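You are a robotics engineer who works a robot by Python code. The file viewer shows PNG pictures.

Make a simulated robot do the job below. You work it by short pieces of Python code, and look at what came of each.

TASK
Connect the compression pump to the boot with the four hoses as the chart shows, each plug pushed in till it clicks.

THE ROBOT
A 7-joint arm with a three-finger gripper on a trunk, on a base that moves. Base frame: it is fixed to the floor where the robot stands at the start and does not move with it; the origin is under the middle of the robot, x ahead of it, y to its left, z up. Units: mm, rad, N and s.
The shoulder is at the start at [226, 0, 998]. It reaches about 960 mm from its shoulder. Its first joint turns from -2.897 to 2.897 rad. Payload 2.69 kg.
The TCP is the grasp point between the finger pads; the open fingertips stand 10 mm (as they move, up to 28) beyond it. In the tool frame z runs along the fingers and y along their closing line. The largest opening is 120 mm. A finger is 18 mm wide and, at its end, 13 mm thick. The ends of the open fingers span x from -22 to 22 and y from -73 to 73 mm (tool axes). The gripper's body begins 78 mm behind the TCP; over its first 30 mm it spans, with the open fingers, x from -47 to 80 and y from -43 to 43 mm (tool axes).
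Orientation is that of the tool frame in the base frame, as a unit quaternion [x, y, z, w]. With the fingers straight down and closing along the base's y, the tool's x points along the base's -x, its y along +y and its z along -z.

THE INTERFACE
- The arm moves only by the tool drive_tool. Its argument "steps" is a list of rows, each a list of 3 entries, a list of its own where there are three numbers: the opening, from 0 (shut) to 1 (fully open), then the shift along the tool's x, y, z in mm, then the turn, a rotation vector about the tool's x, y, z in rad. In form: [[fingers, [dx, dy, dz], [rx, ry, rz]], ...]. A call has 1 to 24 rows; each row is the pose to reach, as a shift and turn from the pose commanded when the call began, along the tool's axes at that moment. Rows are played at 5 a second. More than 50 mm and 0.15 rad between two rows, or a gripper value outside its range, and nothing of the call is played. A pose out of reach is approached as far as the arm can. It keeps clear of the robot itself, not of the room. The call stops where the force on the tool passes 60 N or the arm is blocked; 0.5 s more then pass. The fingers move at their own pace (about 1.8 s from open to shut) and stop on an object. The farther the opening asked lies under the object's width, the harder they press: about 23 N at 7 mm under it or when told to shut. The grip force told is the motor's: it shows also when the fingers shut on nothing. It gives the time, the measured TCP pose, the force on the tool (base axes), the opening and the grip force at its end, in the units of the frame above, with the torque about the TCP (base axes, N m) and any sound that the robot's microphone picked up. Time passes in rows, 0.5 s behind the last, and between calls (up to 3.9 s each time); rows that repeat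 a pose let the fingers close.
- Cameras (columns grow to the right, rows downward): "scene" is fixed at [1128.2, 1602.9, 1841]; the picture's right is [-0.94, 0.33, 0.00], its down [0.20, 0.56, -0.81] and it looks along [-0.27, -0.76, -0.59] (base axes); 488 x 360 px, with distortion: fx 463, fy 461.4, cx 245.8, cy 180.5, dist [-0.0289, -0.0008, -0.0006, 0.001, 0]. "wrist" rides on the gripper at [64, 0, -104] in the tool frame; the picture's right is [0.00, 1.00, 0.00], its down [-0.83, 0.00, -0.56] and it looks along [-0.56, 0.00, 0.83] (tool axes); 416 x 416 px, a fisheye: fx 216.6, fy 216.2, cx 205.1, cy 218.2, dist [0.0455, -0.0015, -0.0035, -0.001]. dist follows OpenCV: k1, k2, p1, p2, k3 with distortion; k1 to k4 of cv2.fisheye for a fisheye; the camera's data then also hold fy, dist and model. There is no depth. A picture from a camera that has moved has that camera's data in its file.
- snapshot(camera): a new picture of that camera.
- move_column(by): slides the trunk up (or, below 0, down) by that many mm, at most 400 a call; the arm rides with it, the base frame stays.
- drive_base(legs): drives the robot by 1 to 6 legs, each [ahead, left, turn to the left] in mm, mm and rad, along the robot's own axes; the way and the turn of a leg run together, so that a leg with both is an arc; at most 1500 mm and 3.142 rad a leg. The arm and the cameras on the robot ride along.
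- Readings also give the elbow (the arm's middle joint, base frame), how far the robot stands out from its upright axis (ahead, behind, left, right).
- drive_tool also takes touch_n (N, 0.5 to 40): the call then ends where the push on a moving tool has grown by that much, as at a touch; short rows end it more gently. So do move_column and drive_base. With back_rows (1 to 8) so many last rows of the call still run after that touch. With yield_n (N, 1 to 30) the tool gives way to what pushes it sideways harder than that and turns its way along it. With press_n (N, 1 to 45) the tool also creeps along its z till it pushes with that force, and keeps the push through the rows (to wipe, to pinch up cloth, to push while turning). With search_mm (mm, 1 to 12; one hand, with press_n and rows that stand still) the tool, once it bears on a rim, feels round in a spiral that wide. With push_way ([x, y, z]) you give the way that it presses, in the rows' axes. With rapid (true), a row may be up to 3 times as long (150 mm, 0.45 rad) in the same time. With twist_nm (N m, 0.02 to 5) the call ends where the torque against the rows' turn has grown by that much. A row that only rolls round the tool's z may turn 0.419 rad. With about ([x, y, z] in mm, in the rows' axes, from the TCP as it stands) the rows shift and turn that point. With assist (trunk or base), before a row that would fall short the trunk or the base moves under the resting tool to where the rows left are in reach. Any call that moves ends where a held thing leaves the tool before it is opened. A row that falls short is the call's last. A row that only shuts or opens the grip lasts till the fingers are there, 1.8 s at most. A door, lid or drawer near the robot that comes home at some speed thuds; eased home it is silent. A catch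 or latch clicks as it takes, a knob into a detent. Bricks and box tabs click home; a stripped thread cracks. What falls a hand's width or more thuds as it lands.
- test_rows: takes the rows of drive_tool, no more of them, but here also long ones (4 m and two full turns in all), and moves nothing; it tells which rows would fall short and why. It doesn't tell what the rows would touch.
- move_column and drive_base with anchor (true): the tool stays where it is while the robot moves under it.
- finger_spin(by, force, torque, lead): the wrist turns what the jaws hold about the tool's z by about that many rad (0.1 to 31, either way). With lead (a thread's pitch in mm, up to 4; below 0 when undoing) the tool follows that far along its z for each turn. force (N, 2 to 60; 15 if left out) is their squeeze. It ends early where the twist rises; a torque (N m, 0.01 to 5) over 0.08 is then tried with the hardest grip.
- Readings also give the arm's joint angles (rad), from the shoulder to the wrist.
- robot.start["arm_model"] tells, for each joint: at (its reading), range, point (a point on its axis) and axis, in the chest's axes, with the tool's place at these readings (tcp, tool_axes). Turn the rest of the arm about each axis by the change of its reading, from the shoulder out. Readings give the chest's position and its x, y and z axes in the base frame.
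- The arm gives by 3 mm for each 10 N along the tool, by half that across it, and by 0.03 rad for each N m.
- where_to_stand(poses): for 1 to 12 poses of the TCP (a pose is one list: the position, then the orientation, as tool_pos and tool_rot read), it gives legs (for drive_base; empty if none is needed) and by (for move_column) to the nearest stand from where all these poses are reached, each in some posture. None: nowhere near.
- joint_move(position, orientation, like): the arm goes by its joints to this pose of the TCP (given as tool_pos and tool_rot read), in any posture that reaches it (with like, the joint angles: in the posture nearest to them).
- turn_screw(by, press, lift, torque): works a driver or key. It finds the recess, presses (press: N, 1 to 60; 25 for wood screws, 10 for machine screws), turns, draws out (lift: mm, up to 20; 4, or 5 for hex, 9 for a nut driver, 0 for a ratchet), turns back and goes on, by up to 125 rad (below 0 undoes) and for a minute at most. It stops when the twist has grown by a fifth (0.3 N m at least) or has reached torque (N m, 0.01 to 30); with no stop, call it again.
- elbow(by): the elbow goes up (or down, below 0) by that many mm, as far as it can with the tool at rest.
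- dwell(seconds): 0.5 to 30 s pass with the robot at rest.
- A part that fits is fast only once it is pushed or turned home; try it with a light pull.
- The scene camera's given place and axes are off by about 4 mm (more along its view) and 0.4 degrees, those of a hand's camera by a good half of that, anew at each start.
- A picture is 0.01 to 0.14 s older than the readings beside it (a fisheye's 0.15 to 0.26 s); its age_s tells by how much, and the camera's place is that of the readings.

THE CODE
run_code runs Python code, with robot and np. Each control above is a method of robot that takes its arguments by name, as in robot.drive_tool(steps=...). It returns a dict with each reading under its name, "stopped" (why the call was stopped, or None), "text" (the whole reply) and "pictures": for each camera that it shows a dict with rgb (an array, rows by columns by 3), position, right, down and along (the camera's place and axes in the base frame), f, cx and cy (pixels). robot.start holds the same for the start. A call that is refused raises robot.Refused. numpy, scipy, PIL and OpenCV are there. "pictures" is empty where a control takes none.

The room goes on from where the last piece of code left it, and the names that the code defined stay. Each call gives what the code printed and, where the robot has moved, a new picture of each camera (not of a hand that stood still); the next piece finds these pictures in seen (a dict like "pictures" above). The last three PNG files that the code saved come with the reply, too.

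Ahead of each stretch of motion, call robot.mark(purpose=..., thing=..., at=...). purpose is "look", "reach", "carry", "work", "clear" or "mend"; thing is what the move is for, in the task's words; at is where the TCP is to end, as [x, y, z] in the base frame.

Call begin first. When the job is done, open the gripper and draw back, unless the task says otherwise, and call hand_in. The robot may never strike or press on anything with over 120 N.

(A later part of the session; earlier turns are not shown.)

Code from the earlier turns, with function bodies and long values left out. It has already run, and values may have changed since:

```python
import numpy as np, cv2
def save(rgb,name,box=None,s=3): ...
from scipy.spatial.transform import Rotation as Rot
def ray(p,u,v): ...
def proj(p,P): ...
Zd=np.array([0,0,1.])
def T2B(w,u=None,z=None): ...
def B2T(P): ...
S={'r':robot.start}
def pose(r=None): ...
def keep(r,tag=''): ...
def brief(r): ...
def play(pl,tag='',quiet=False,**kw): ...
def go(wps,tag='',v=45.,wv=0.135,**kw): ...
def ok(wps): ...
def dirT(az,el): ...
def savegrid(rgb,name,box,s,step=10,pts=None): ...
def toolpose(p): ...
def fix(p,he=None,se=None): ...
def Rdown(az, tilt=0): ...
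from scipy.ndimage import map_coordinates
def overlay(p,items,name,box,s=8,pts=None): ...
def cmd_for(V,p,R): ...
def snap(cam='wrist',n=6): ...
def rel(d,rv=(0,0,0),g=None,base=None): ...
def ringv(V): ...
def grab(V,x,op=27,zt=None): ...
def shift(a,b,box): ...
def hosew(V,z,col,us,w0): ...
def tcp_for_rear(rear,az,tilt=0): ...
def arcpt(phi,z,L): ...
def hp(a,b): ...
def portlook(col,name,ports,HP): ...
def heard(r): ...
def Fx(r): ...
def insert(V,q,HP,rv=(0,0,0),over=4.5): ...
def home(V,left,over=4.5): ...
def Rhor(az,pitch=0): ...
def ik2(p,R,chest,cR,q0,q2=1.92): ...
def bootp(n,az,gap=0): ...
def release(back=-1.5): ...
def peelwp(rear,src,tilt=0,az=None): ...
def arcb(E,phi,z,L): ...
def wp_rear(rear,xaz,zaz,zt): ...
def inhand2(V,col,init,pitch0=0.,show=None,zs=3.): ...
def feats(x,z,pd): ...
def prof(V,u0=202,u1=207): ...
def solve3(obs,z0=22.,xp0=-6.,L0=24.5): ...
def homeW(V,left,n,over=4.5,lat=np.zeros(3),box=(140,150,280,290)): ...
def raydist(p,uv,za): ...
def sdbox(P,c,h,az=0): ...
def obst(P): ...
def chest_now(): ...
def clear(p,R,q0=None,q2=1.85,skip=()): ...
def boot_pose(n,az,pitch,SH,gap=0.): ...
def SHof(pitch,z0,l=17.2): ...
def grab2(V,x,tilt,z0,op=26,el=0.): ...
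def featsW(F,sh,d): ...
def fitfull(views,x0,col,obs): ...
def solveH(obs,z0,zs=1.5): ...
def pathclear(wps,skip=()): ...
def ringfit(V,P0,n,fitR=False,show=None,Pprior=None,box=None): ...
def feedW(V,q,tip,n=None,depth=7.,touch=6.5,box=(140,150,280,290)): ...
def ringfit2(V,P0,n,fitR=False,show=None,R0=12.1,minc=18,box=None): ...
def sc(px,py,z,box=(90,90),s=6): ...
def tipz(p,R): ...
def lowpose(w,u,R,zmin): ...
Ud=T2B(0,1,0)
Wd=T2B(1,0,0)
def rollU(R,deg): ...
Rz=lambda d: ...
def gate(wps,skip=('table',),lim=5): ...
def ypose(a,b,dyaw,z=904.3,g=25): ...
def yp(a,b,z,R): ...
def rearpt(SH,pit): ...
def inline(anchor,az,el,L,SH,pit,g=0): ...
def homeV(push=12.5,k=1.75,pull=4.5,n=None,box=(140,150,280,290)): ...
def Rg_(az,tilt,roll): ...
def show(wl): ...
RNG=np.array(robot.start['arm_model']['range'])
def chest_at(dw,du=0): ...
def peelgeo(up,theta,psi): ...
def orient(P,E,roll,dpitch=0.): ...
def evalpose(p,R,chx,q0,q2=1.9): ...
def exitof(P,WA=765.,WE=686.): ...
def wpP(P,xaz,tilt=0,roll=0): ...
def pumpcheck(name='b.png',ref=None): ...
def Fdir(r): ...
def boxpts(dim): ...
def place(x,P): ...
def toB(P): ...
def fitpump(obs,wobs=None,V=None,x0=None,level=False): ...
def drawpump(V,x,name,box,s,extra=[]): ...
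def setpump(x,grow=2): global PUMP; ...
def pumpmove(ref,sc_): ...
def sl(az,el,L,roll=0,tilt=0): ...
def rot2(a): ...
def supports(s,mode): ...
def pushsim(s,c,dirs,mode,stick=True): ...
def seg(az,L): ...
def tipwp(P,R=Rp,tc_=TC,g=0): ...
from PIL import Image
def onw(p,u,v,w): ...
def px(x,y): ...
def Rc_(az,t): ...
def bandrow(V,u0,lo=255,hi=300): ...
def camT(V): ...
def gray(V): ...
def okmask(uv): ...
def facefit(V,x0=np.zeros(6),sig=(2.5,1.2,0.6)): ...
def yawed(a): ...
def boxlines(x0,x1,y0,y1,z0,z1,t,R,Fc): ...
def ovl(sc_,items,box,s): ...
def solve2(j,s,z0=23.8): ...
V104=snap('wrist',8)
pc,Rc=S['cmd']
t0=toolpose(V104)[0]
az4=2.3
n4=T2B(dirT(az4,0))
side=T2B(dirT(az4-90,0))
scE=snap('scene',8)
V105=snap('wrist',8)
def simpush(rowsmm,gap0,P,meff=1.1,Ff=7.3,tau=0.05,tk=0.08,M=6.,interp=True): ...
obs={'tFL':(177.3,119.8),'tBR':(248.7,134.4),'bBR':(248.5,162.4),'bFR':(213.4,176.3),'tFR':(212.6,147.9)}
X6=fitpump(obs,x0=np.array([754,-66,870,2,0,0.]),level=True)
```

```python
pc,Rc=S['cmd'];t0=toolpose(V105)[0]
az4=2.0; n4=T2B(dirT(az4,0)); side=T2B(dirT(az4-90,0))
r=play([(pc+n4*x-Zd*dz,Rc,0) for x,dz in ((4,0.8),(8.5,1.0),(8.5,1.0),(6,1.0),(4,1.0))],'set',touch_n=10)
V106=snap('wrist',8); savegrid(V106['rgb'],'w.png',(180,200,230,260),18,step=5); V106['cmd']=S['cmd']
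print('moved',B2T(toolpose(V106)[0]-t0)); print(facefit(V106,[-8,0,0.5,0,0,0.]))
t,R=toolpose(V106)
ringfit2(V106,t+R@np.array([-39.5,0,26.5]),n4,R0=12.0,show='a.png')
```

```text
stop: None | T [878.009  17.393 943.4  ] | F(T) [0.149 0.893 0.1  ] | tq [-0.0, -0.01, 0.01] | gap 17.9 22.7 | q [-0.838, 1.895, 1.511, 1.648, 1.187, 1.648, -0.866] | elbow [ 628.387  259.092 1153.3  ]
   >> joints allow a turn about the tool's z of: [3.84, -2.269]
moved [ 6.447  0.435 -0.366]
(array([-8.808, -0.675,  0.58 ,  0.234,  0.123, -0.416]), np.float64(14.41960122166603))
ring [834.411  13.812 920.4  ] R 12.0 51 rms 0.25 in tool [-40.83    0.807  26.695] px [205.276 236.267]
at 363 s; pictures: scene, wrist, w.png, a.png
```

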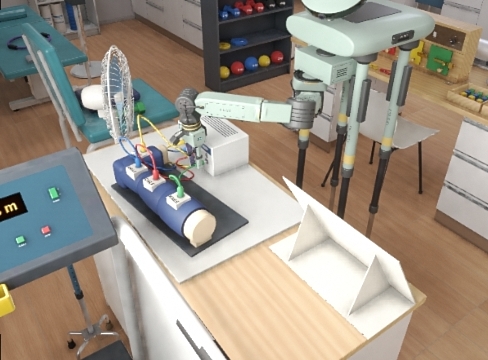

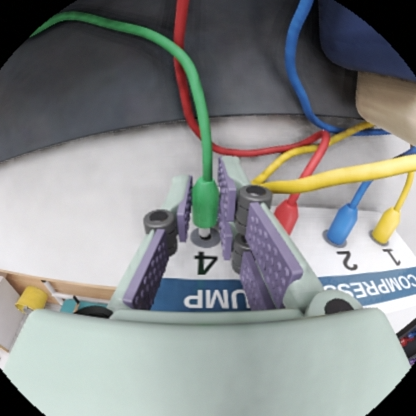

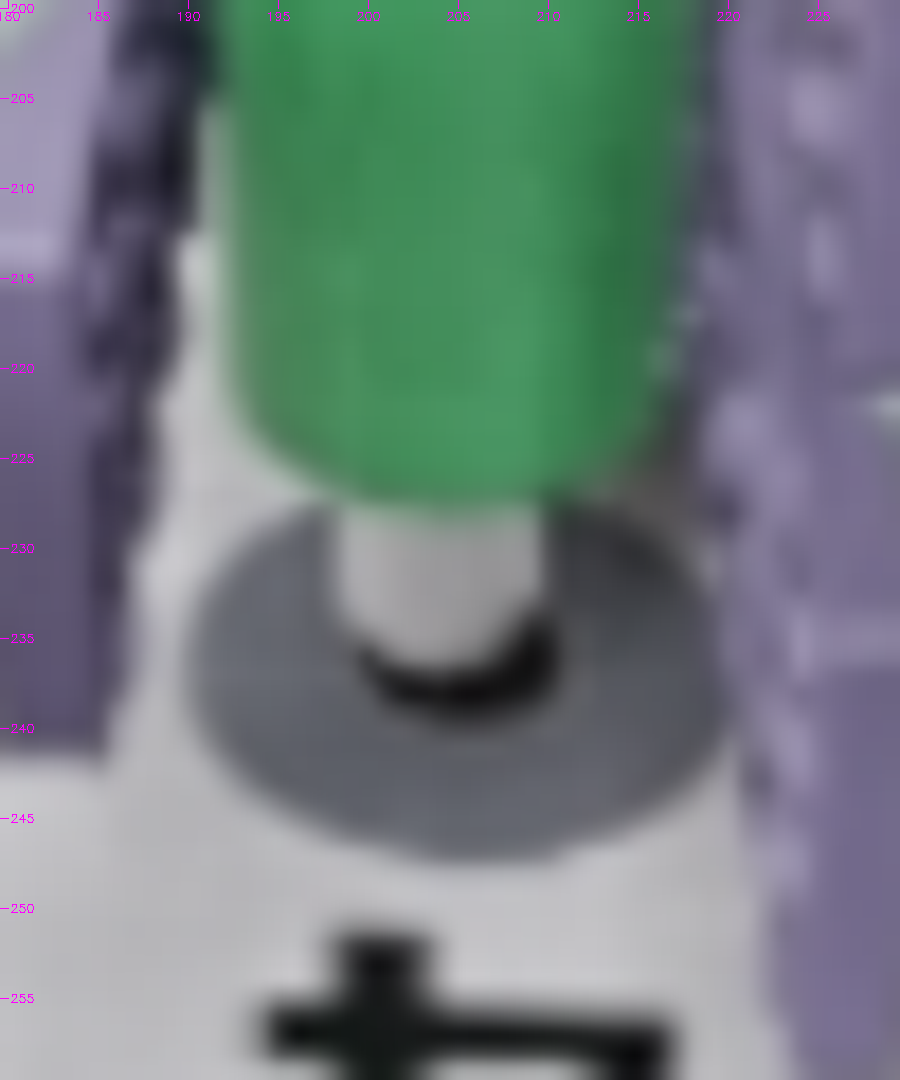

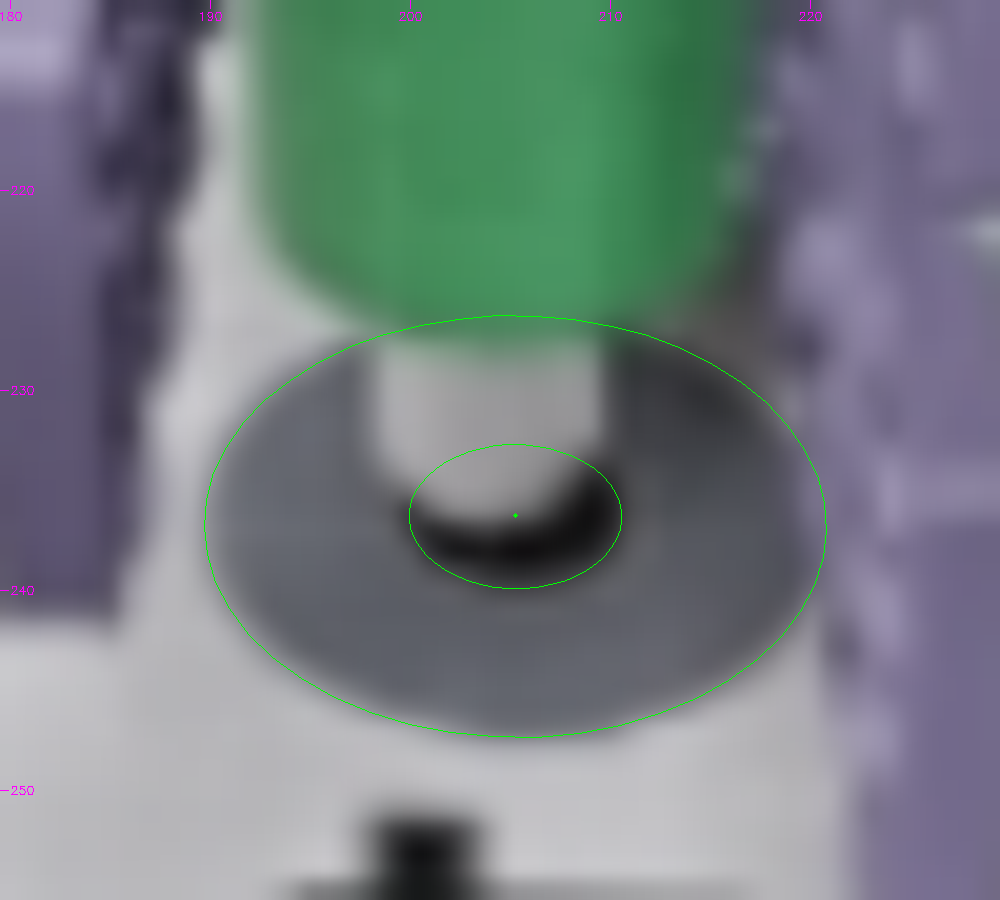

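```python
pc,Rc=S['cmd'];t0=toolpose(V106)[0]
az4=1.8; n4=T2B(dirT(az4,0)); side=T2B(dirT(az4-90,0))
scG=snap('scene',8)
robot.mark(purpose='work',thing='green plug into pump port 4',at=(pc-n4*26).round().tolist())
p1=pc-n4*0.6+side*0.9
pl=[(p1,Rc,0),(p1-n4*49.5-Zd*0.6,Rc,0),(p1-n4*27-Zd*0.3,Rc,0),(p1-n4*27-Zd*0.3,Rc,0),(p1-n4*27-Zd*0.3,Rc,0)]
r=play(pl,'brisk')
print(heard(r))
V107=snap('wrist',8); savegrid(V107['rgb'],'w.png',(180,170,230,280),10,step=5); V107['cmd']=S['cmd']
print('moved',B2T(toolpose(V107)[0]-t0)); print(facefit(V107,[4.5,0,0.5,0,0,2.]))
scH=pumpcheck('b.png',scG)
```

```text
stop: None | T [848.44   15.367 940.8  ] | F(T) [-0.069  0.123  0.4  ] | tq [-0.03, 0.02, 0.02] | gap 17.9 23.3 | q [-0.894, 1.906, 1.491, 1.754, 1.168, 1.63, -0.922] | elbow [ 611.354  270.147 1158.7  ]
   >> mean force: [-0.71, -0.26, -0.36]
   >> joints allow a turn about the tool's z of: [4.014, -2.094]
[]
moved [-27.683  -1.23   -2.257]
(array([-7.232, -1.021,  1.326, -0.014,  0.104,  4.515]), np.float64(14.259328270775406))
port4 [-1.766, 5.372] vents [1.373, -21.445] band [-0.001, 15.866] right edge [-0.297, -1.133] green+ [0.0, -0.417]
at 364 s; pictures: scene, wrist, w.png, b.png
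```

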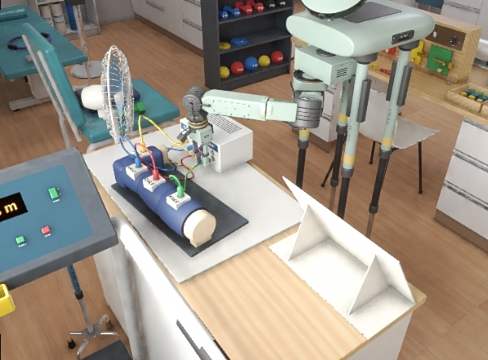

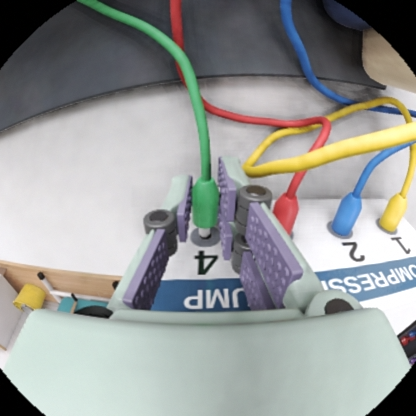

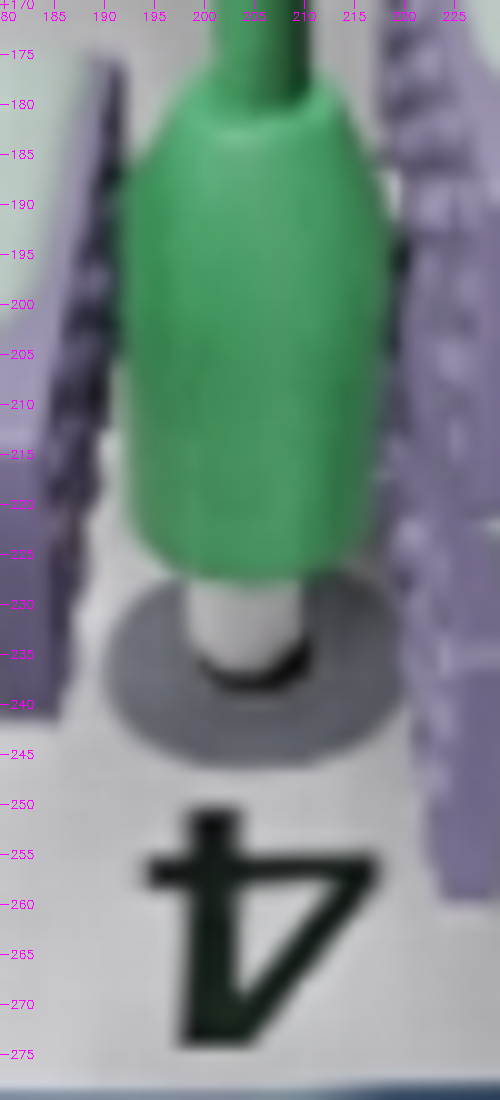

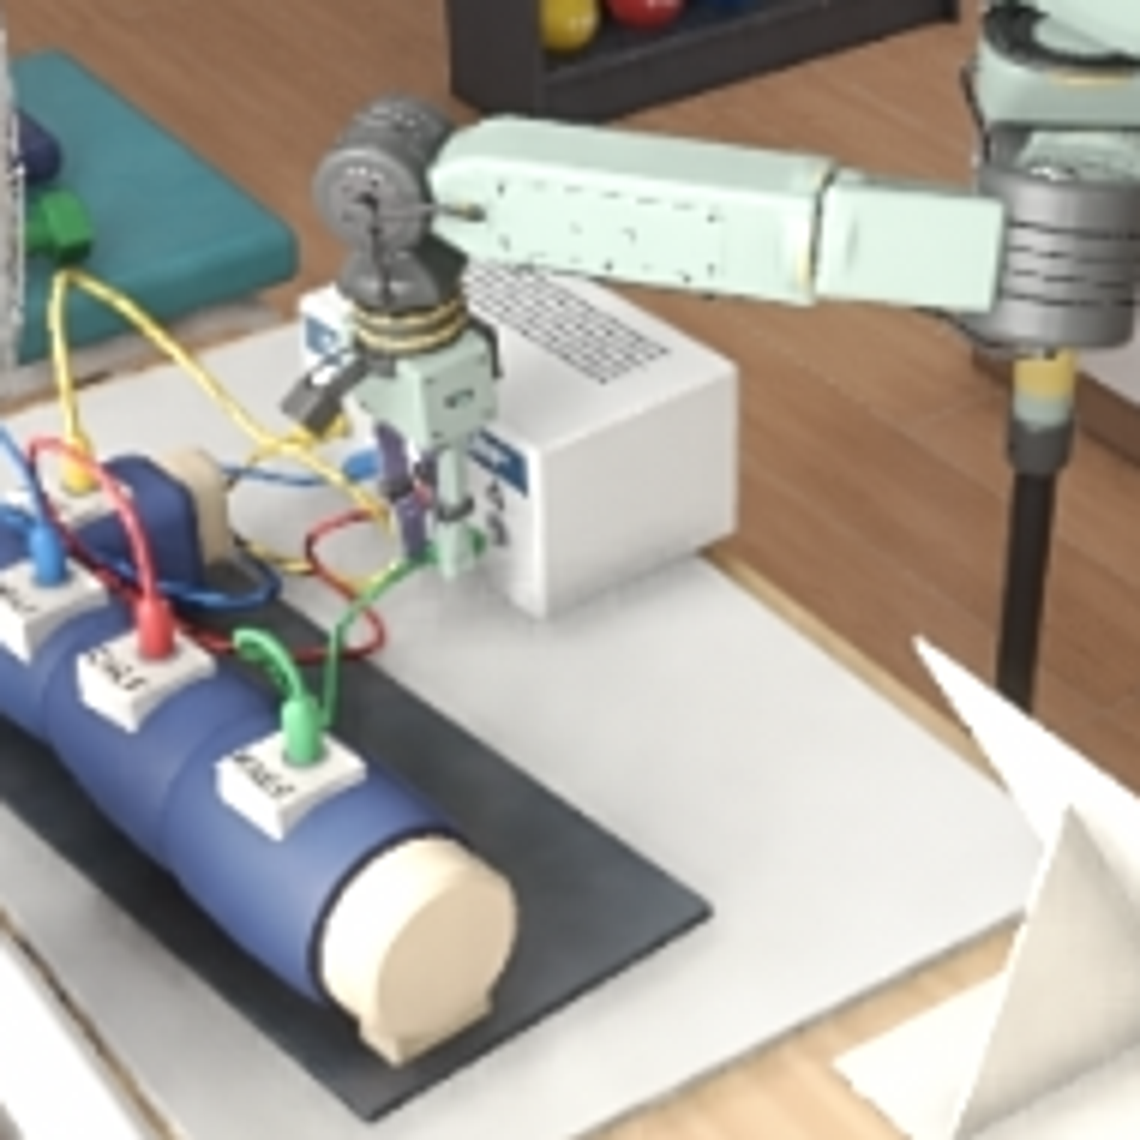

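```python
print(RNG)
t,R=toolpose(V107)
Pr,qq=ringfit2(V107,t+R@np.array([-38.5,0.8,25.5]),n4,R0=12.0)
savegrid(scH['rgb'],'b.png',(170,100,260,180),12,step=5)
print('hand az',np.degrees(np.arctan2(*B2T(R[:,0])[[1,0]])))
```

```text
[[-2.862  2.862]
 [-1.152  2.164]
 [-2.566  2.566]
 [ 0.035  2.566]
 [-2.862  2.862]
 [-2.007  2.007]
 [-3.002  3.002]]
ring [809.153  12.605 919.852] R 12.0 44 rms 0.31 in tool [-38.485   0.739  24.897] px [205.178 235.335]
hand az 2.805958078605285
at 364 s; pictures: b.png
```

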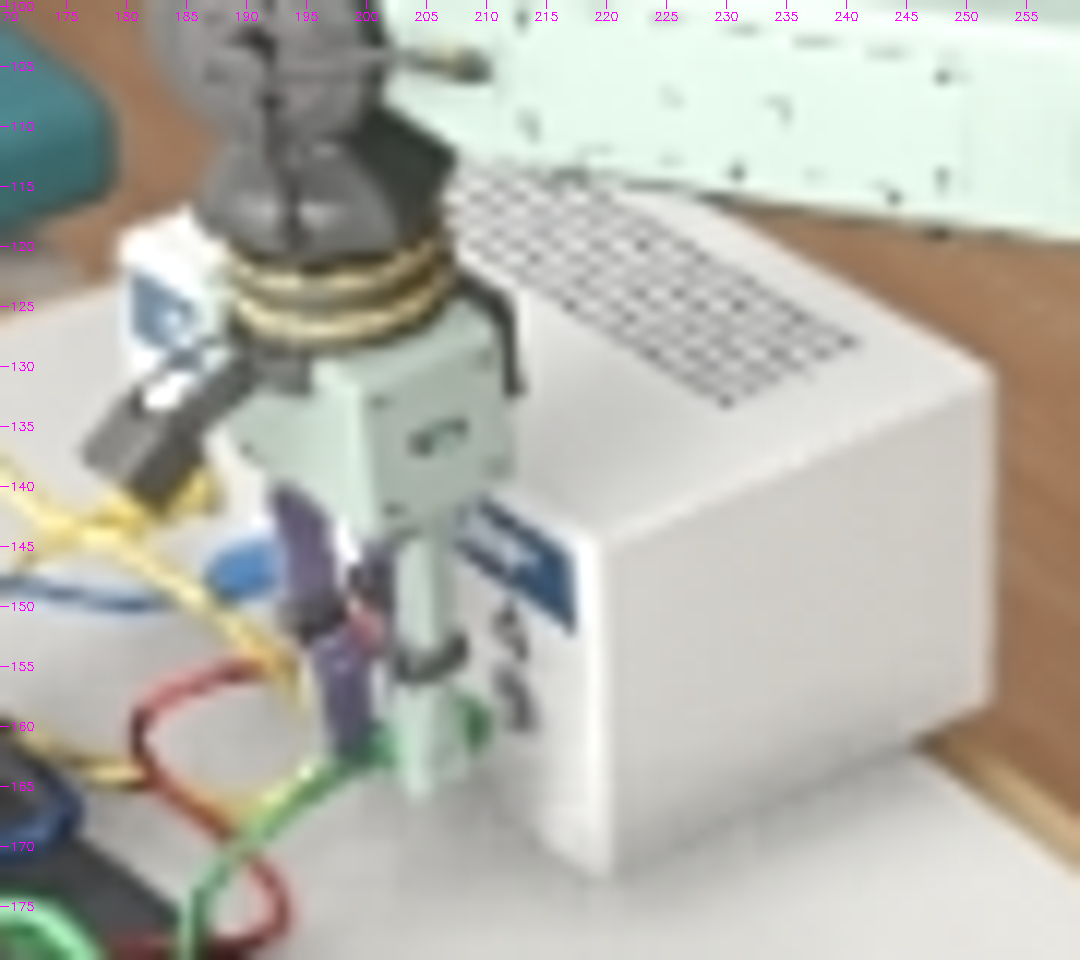

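```python
obs={'tFL':(179.1,119.3),'tBR':(252.6,130.8),'bBR':(252.2,158.5),'bFR':(219.6,172.9),'tFR':(219.1,144.6)}
X7=fitpump(obs,x0=np.array([731,-73,870,6,0,0.]),level=True); setpump(X7)
az4=6.7; n4=T2B(dirT(az4,0)); side=T2B(dirT(az4-90,0)); P4w=Pr.copy()
def Rroll(roll,pitch=4.5,az=None):
    az=az4+0.4 if az is None else az
    return Rot.from_rotvec(n4*np.radians(roll)).as_matrix()@Rdown(az,pitch)
def plugpose(gap,roll,pitch=4.5,off=np.zeros(3)):
    R_=Rroll(roll,pitch); tipw=P4w+n4*(gap-13.5)+off
    return tipw-R_@np.array([-37.2,-0.25,26.3]),R_,0
print('tool z at roll 43',B2T(Rroll(43)[:,2]))
ch0,cRn=chest_now(); qn=r['joint angles']
for du in (0,-100,-200):
  for roll in (30,43,48):
    p_,R_,_=plugpose(6,roll,2)
    for q2 in (1.9,2.1):
        q,e,m,cl,arm=evalpose(p_,R_,ch0+Ud*du,qn,q2); print(du,roll,q2,q.round(2),round(e,1),round(m,2),cl,arm)
for rl in (20,30,36,43,48): print(rl); ok([plugpose(20,rl/2),plugpose(20,rl,2)])
```

```text
pump [732.8, -81.9, 870.0, 5.1, -0.0, -0.0] res 2.0
   bFL [ 823.  -198.1  870. ]
   bFR [800.9  48.3 870. ]
   bBR [642.7  34.2 870. ]
   bBL [ 664.8 -212.2  870. ]
   centre [732.8 -81.9 929.7]
tool z at roll 43 [-0.157  0.666 -0.729]
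0 30 1.9 [-0.6   1.9   1.58  1.72  1.4   2.02 -1.21] 0.0 -0.01 ('pump', -7) 102
0 30 2.1 [-0.58  2.1   1.76  1.72  1.24  1.82 -1.16] 0.0 0.06 ('pump', -7) 106
0 43 1.9 [-0.47  1.9   1.69  1.66  1.46  2.15 -1.24] 0.0 -0.14 ('pump', -10) 73
0 43 2.1 [-0.42  2.1   1.9   1.66  1.29  1.95 -1.19] 0.0 0.06 ('pump', -10) 73
0 48 1.9 [-0.42  1.9   1.74  1.64  1.47  2.2  -1.25] 0.0 -0.19 ('pump', -10) 58
0 48 2.1 [-0.35  2.1   1.96  1.64  1.3   1.99 -1.2 ] 0.0 0.01 ('pump', -10) 58
-100 30 1.9 [-0.84  1.9   1.56  1.79  1.48  1.98 -1.03] 0.0 0.02 ('pump', -7) 102
-100 30 2.1 [-0.82  2.1   1.73  1.79  1.33  1.79 -1.  ] 0.0 0.06 ('pump', -7) 106
-100 43 1.9 [-0.71  1.9   1.66  1.77  1.57  2.12 -1.09] 0.0 -0.11 ('pump', -10) 72
-100 43 2.1 [-0.67  2.1   1.84  1.77  1.41  1.91 -1.07] 0.0 0.06 ('pump', -10) 73
-100 48 1.9 [-0.67  1.9   1.71  1.76  1.59  2.16 -1.11] 0.0 -0.16 ('pump', -10) 58
-100 48 2.1 [-0.61  2.1   1.9   1.76  1.43  1.96 -1.09] 0.0 0.05 ('pump', -10) 58
-200 30 1.9 [-1.04  1.9   1.56  1.79  1.57  1.93 -0.82] 0.0 0.08 ('pump', -7) 102
-200 30 2.1 [-1.02  2.1   1.73  1.79  1.42  1.73 -0.81] 0.0 0.06 ('pump', -7) 106
-200 43 1.9 [-0.93  1.9   1.65  1.8   1.69  2.05 -0.9 ] 0.0 -0.04 ('pump', -10) 71
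-200 43 2.1 [-0.89  2.1   1.83  1.8   1.53  1.85 -0.9 ] 0.0 0.06 ('pump', -10) 73
-200 48 1.9 [-0.89  1.9   1.69  1.8   1.73  2.1  -0.92] 0.0 -0.09 ('pump', -10) 57
-200 48 2.1 [-0.84  2.1   1.88  1.8   1.56  1.89 -0.94] 0.0 0.06 ('pump', -10) 58
20
test: every row is in reach
30
test: every row is in reach
36
test: every row is in reach
43
test: every row is in reach
48
test: every row is in reach
at 364 s; pictures: scene, wrist
```

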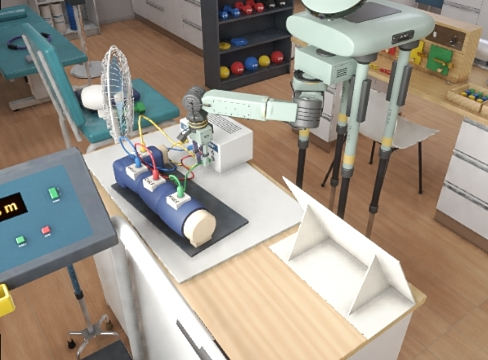

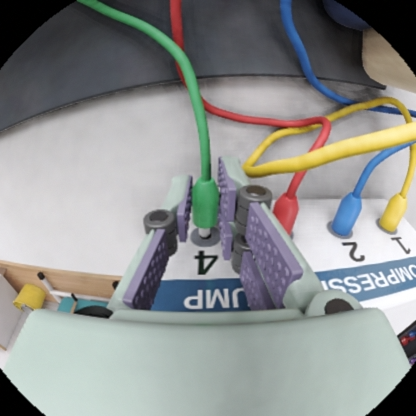

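```python
p_,R_,_=plugpose(2,47,7)
for dw in (0,-60,-120):
    for du in (0,-100,-200,-300):
        o=[]
        for q2 in (2.0,2.08):
            q,e,m,cl,arm=evalpose(p_,R_,ch0+Ud*du+Wd*dw,qn,q2); o.append((q.round(2).tolist(),round(e,1),arm))
        print(dw,du,o)
ims=[]
for k in ['V1','V13','V21','V64','V65','V84']:
    im=np.clip(np.asarray(globals()[k]['rgb'],float),0,255).astype(np.uint8).copy();cv2.putText(im,k,(5,20),0,0.7,(255,0,255),2);ims.append(im)
Image.fromarray(np.vstack([np.hstack(ims[:3]),np.hstack(ims[3:])])).save('a.png')
# robot footprint on the floor in the scene picture
Fs=fix(scH);it=[]
for c in ((146,31),(146,-170),(60,-120)):
    it.append(proj(Fs,np.array([T2B(np.array([c[0]+306*np.cos(a),c[1]+306*np.sin(a),0.])) for a in np.linspace(0,2*np.pi,60)])))
overlay(scH,it,'b.png',(150,0,488,300),4)
```

```text
0 0 [([-0.39, 2.0, 1.87, 1.59, 1.32, 2.1, -1.22], np.float64(0.0), 67), ([-0.36, 2.08, 1.97, 1.59, 1.24, 2.02, -1.19], np.float64(0.0), 67)]
0 -100 [([-0.63, 2.0, 1.82, 1.7, 1.44, 2.07, -1.09], np.float64(0.0), 66), ([-0.61, 2.08, 1.91, 1.7, 1.38, 1.99, -1.08], np.float64(0.0), 67)]
0 -200 [([-0.85, 2.0, 1.81, 1.73, 1.58, 2.01, -0.92], np.float64(0.0), 64), ([-0.82, 2.08, 1.89, 1.73, 1.51, 1.93, -0.91], np.float64(0.0), 66)]
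0 -300 [([-1.01, 2.0, 1.82, 1.69, 1.7, 1.92, -0.72], np.float64(0.0), 62), ([-0.99, 2.08, 1.91, 1.69, 1.63, 1.84, -0.73], np.float64(0.0), 65)]
-60 0 [([-0.26, 2.0, 2.01, 1.32, 1.36, 2.06, -1.02], np.float64(0.0), 64), ([-0.21, 2.08, 2.15, 1.32, 1.25, 1.97, -1.0], np.float64(0.0), 66)]
-60 -100 [([-0.5, 2.0, 1.94, 1.44, 1.48, 2.02, -0.93], np.float64(0.0), 64), ([-0.46, 2.08, 2.06, 1.44, 1.38, 1.93, -0.92], np.float64(0.0), 66)]
-60 -200 [([-0.69, 2.0, 1.92, 1.48, 1.59, 1.96, -0.79], np.float64(0.0), 63), ([-0.65, 2.08, 2.04, 1.48, 1.5, 1.87, -0.78], np.float64(0.0), 65)]
-60 -300 [([-0.84, 2.0, 1.95, 1.44, 1.69, 1.86, -0.62], np.float64(0.0), 61), ([-0.8, 2.08, 2.07, 1.44, 1.58, 1.77, -0.62], np.float64(0.0), 64)]
-120 0 [([-0.06, 2.0, 2.3, 0.98, 1.29, 1.96, -0.78], np.float64(0.0), 62), ([0.05, 2.08, 2.58, 0.98, 1.07, 1.85, -0.73], np.float64(0.0), 63)]
-120 -100 [([-0.31, 2.0, 2.15, 1.13, 1.44, 1.94, -0.74], np.float64(0.0), 62), ([-0.24, 2.08, 2.34, 1.13, 1.29, 1.84, -0.72], np.float64(0.0), 64)]
-120 -200 [([-0.5, 2.0, 2.11, 1.17, 1.54, 1.87, -0.63], np.float64(0.0), 61), ([-0.43, 2.08, 2.29, 1.17, 1.4, 1.77, -0.62], np.float64(0.0), 63)]
-120 -300 [([-0.62, 2.0, 2.16, 1.12, 1.6, 1.76, -0.48], np.float64(0.0), 60), ([-0.55, 2.08, 2.35, 1.12, 1.43, 1.66, -0.47], np.float64(0.0), 63)]
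at 364 s; pictures: a.png, b.png
```

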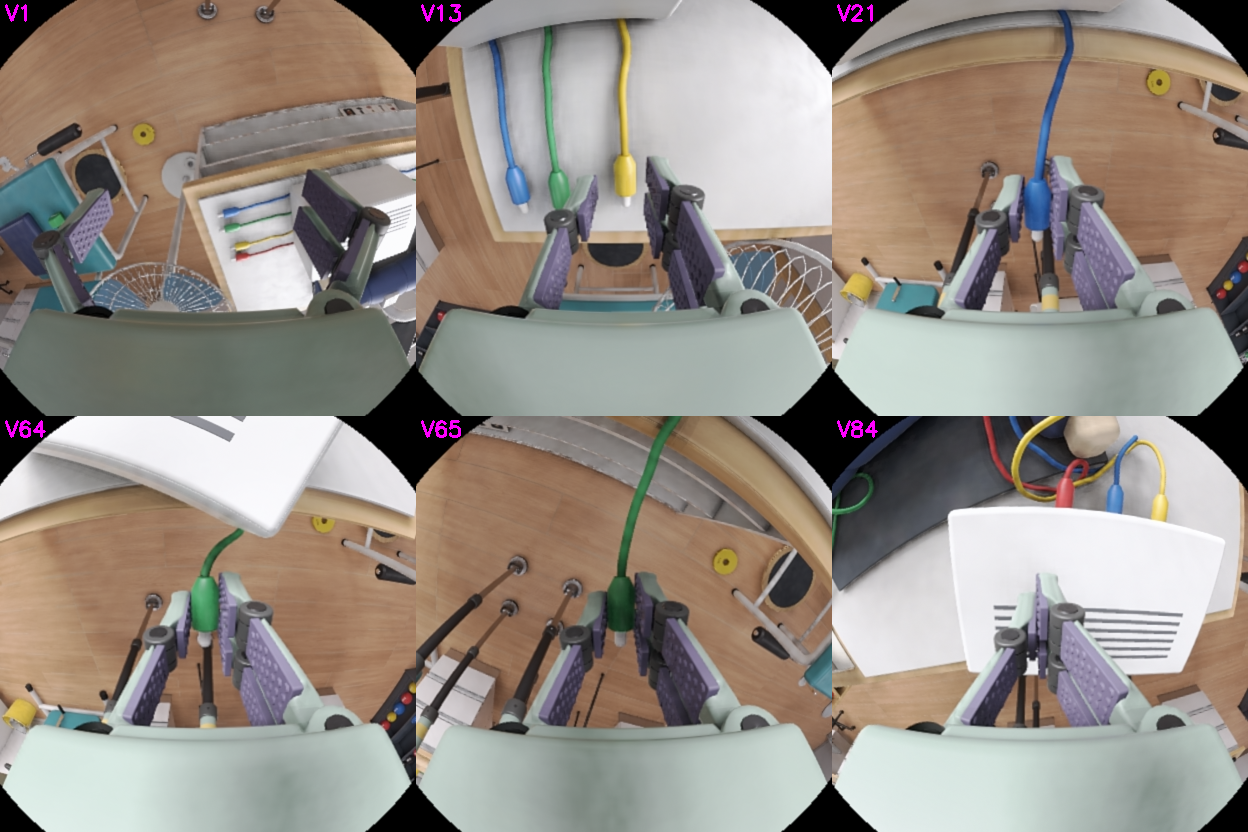

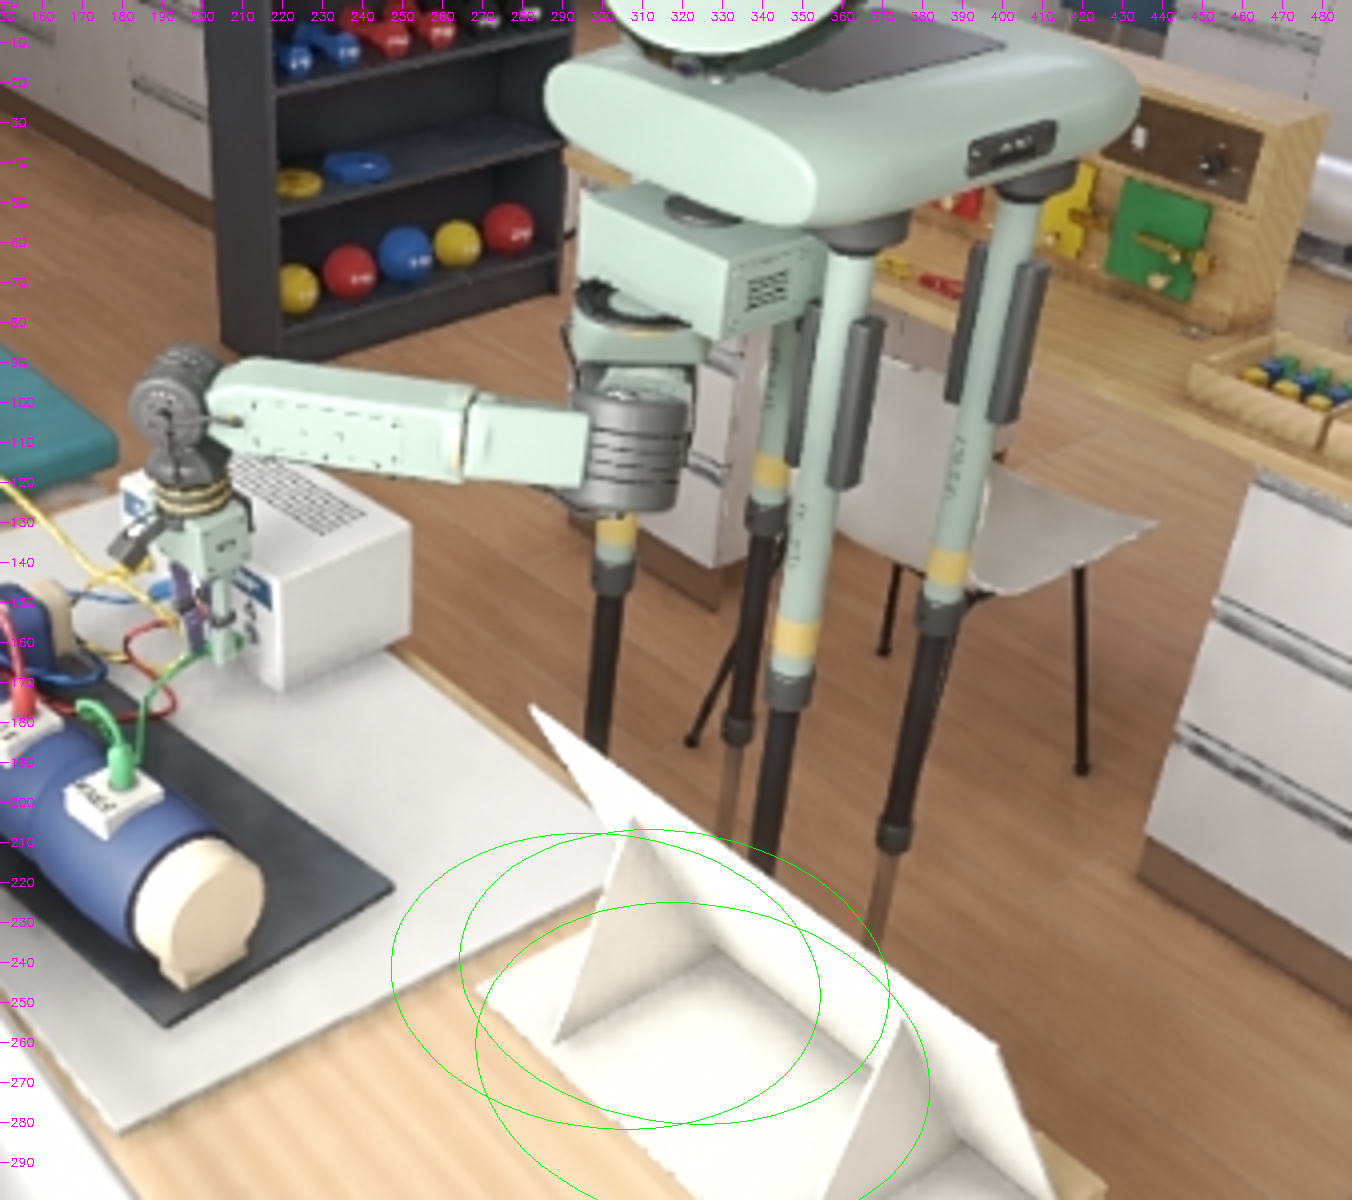

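```python
S['cmd']=V107['cmd']
def C_(V,wp): 
    p_,R_=cmd_for(V,wp[0],wp[1]);return (p_,R_,0)
robot.mark(purpose='mend',thing='green plug',at=plugpose(17,33,2)[0].round().tolist())
wps=[C_(V107,plugpose(22,0,4.5)),C_(V107,plugpose(30,12,4))]
if ok(wps):
    r=go(wps,'out',v=12)
    r=keep(robot.drive_base(legs=[[-90,-180,0]],anchor=True),'base'); brief(r); print(r['robot x, y, heading'],r['trunk travel left (down, up)'])
    S['cmd']=pose()
    V108=snap('wrist',6); V108['cmd']=S['cmd']; save(V108['rgb'],'w.png',None,2)
    t,R=toolpose(V108); print(B2T(t),B2T(wps[-1][0]))
```

```text
test: every row is in reach
stop: None | T [863.991  14.5   943.4  ] | F(T) [-0.207  0.37   0.2  ] | tq [-0.02, -0.01, -0.02] | gap 17.9 22.9 | q [-0.75, 1.986, 1.599, 1.665, 1.213, 1.726, -1.021] | elbow [ 638.984  229.696 1182.9  ]
   >> joints allow a turn about the tool's z of: [4.014, -1.92]
stop: None | T [864.923  10.079 942.9  ] | F(T) [-0.234  0.274  0.   ] | tq [-0.01, 0.04, 0.02] | gap 17.9 22.9 | q [-0.81, 1.916, 1.693, 1.213, 1.36, 1.747, -0.496] | elbow [ 544.301   67.342 1154.1  ]
[95.8, -136.6, 0.275] [-615.0, -2.0]
[865.611   9.211 943.2  ] [864.453  13.775 941.98 ]
at 370 s; pictures: scene, wrist, w.png
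```

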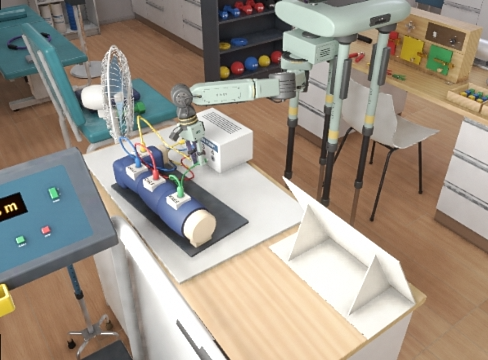

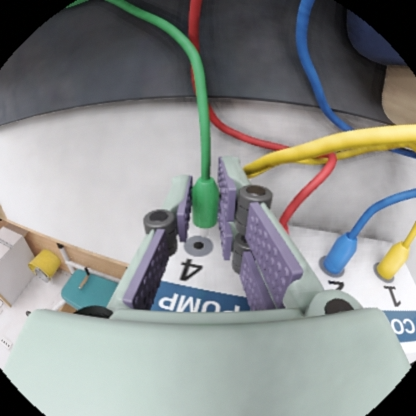

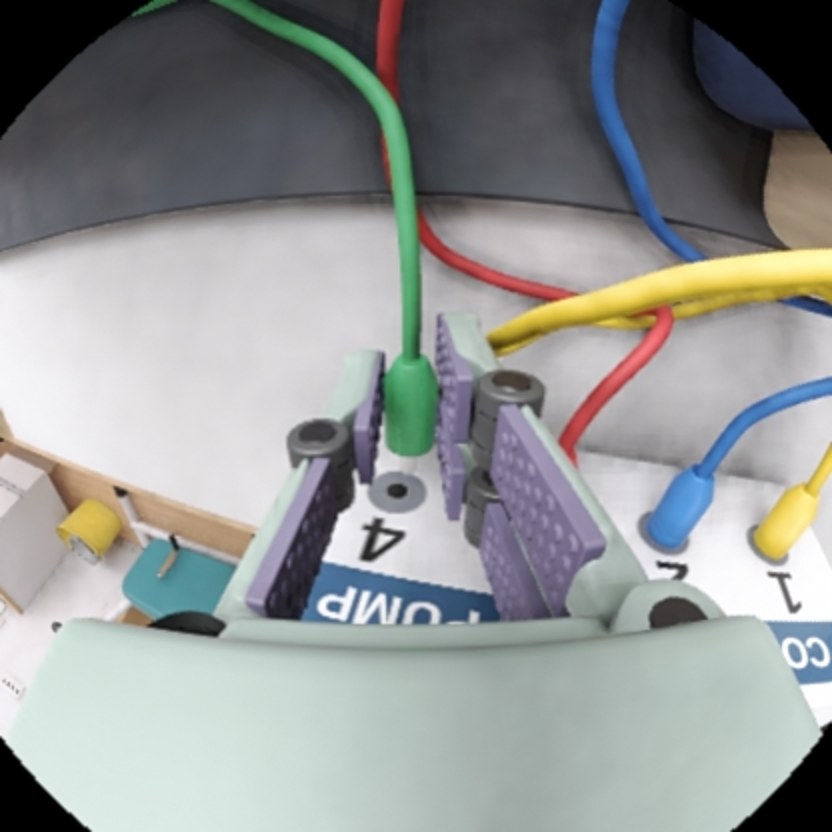

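```python
F=fix(V108); o,d=ray(F,198.6,245.6); P0=o+d*((P4w-o)@n4)/(d@n4)
Pr,qq=ringfit2(V108,P0,n4,R0=12.0); print(B2T(P0),B2T(P4w))
P4w=(Pr+P0)/2
wps=[C_(V108,plugpose(26,24,3)),C_(V108,plugpose(22,33,2)),C_(V108,plugpose(18,33,2))]
if ok(wps+[C_(V108,plugpose(6,48,2)),C_(V108,plugpose(-4,50,8))]):
    r=go(wps,'roll',v=6,wv=0.08,touch_n=6)
    V109=snap('wrist',8); V109['cmd']=S['cmd']; save(V109['rgb'],'w.png',None,2); savegrid(V109['rgb'],'a.png',(180,200,230,260),18,step=5)
    scI=snap('scene',12); save(scI['rgb'],'b.png',(150,85,260,185),10)
```

```text
ring [810.711  12.896 919.401] R 12.0 81 rms 0.26 in tool [-52.153  -5.142  29.115] px [198.011 245.307]
[809.159  12.561 918.1  ] [809.153  12.605 919.852]
test: every row is in reach
stop: None | T [852.6    5.46 942.2 ] | F(T) [ 0.55 -0.26  0.1 ] | tq [-0.05, 0.02, 0.02] | gap 17.9 22.5 | q [-0.723, 1.995, 1.838, 1.361, 1.525, 1.805, -0.658] | elbow [ 552.45    38.847 1176.7  ]
   >> joints allow a turn about the tool's z of: [3.665, -2.269]
at 371 s; pictures: scene, wrist, w.png, a.png, b.png
```

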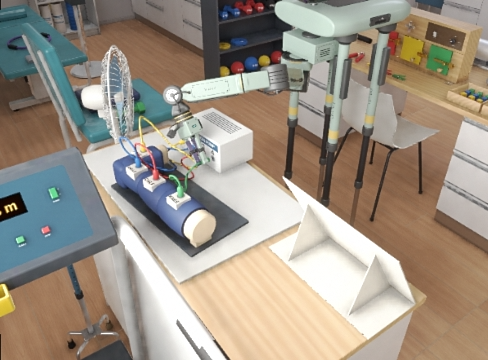

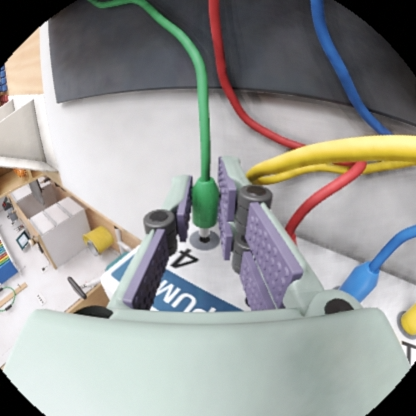

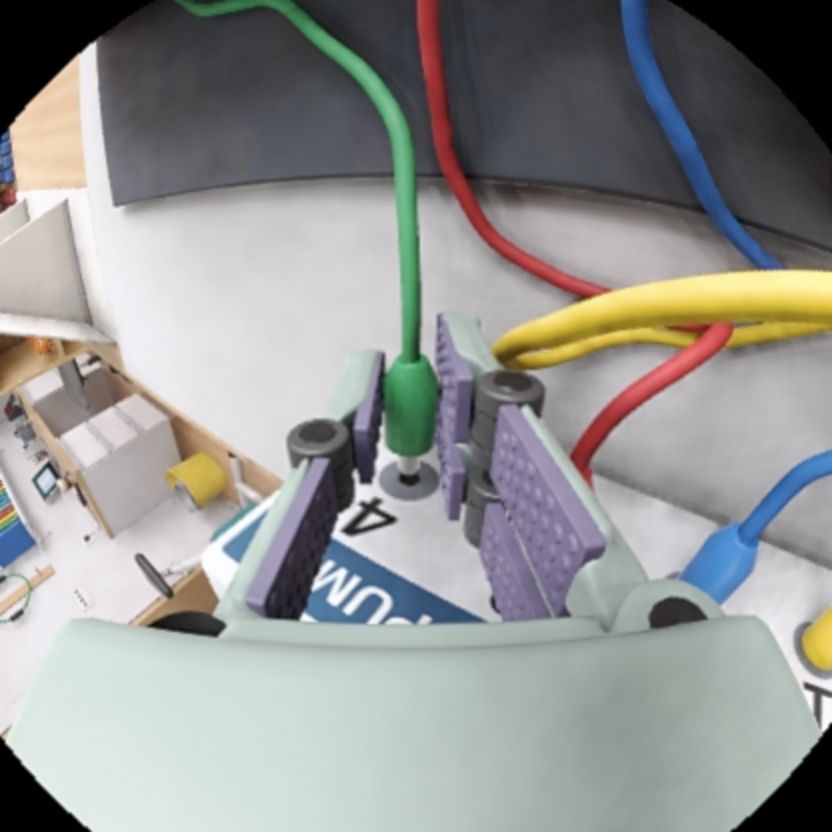

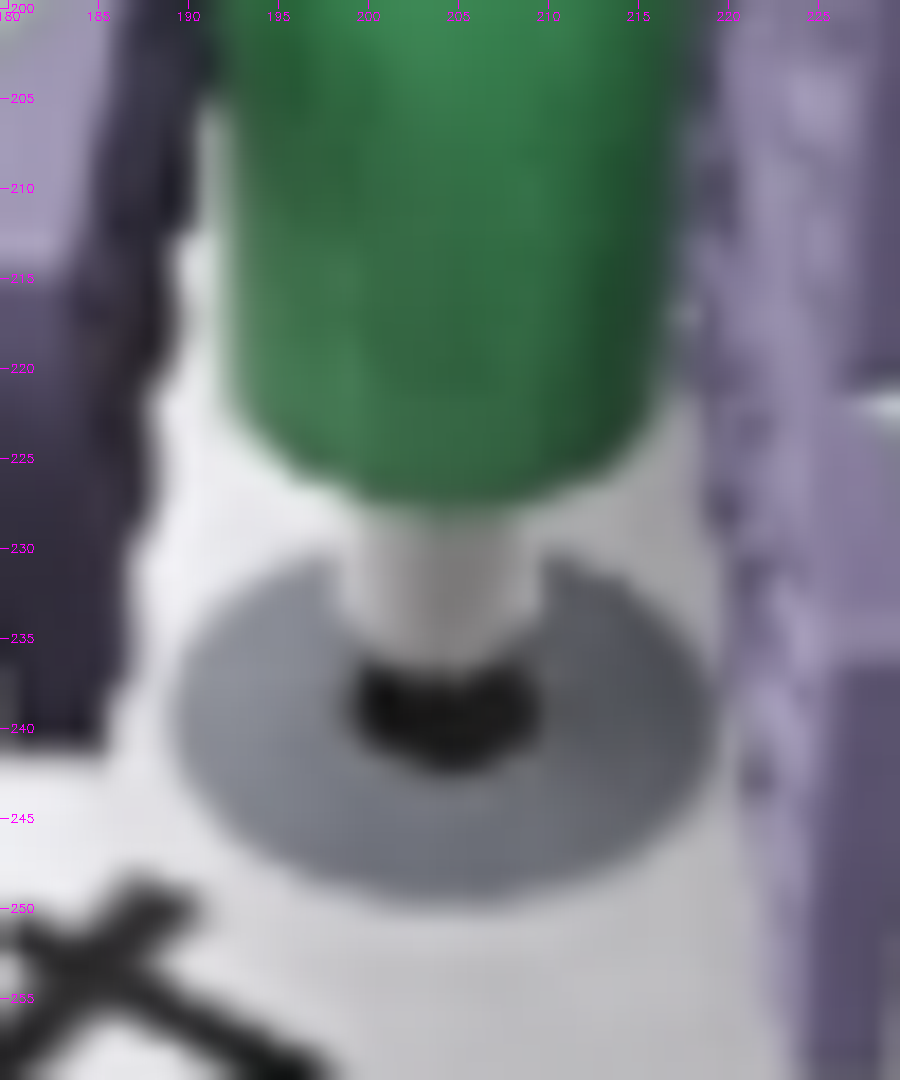

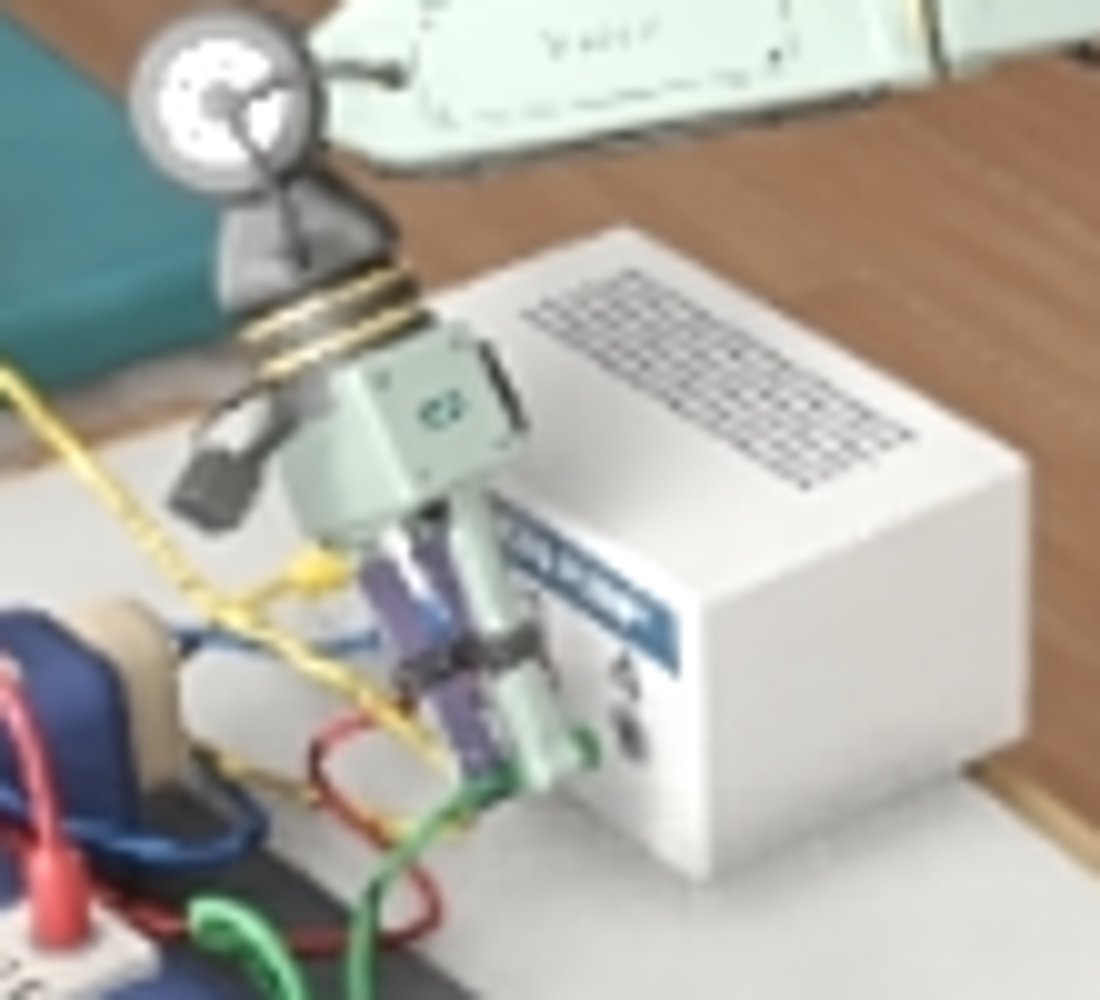

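```python
t,R=toolpose(V109)
Pr,qq=ringfit2(V109,t+R@np.array([-43,0,26.5]),n4,R0=12.0,show='a.png')
print('P4w in tool',R.T@(P4w-t),'n in tool',R.T@n4)
# band's lower edge as a second depth cue
F=fix(V109);g_=V109['rgb'];E=[]
for u in np.arange(172,232,4):
    ys_=np.arange(262,312,.1);rr=map_coordinates(g_[...,0].astype(float),[ys_,np.full(len(ys_),u)],order=1);bb=map_coordinates(g_[...,2].astype(float),[ys_,np.full(len(ys_),u)],order=1)
    k=np.nonzero((bb-rr>35)&(rr<100))[0]
    if len(k) and k[0]>40:
        i0=k[0];hi_=rr[i0-40:i0-25].mean();lo_=rr[i0+8:i0+18].mean();j=i0-25+np.nonzero(rr[i0-25:i0+18]<(hi_+lo_)/2)[0][0]
        o,d=ray(F,u,ys_[j]);X=o+d*((Pr-o)@n4)/(d@n4);E.append(B2T(X-Pr))
print(np.array(E).round(1))
```

```text
ring [807.638  13.965 922.285] R 12.0 55 rms 0.28 in tool [-43.037  -0.07   26.067] px [204.161 238.998]
P4w in tool [-40.848   3.125  28.14 ] n in tool [ 0.999  0.007 -0.036]
[[  0.   -0.3  39.7]
 [  0.4  -3.8  39.8]
 [  0.8  -7.1  39.9]
 [  1.2 -10.4  39.9]
 [  1.6 -13.6  40. ]
 [  2.  -16.6  39.8]
 [  2.3 -19.8  40.1]
 [  2.7 -22.7  39.9]
 [  3.  -25.7  40. ]
 [  3.4 -28.6  40. ]
 [  3.7 -31.5  40.1]
 [  4.  -34.3  40.2]
 [  4.4 -37.1  40.3]
 [  4.7 -39.8  40.2]
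 [  5.  -42.6  40.4]]
at 371 s; pictures: a.png
```

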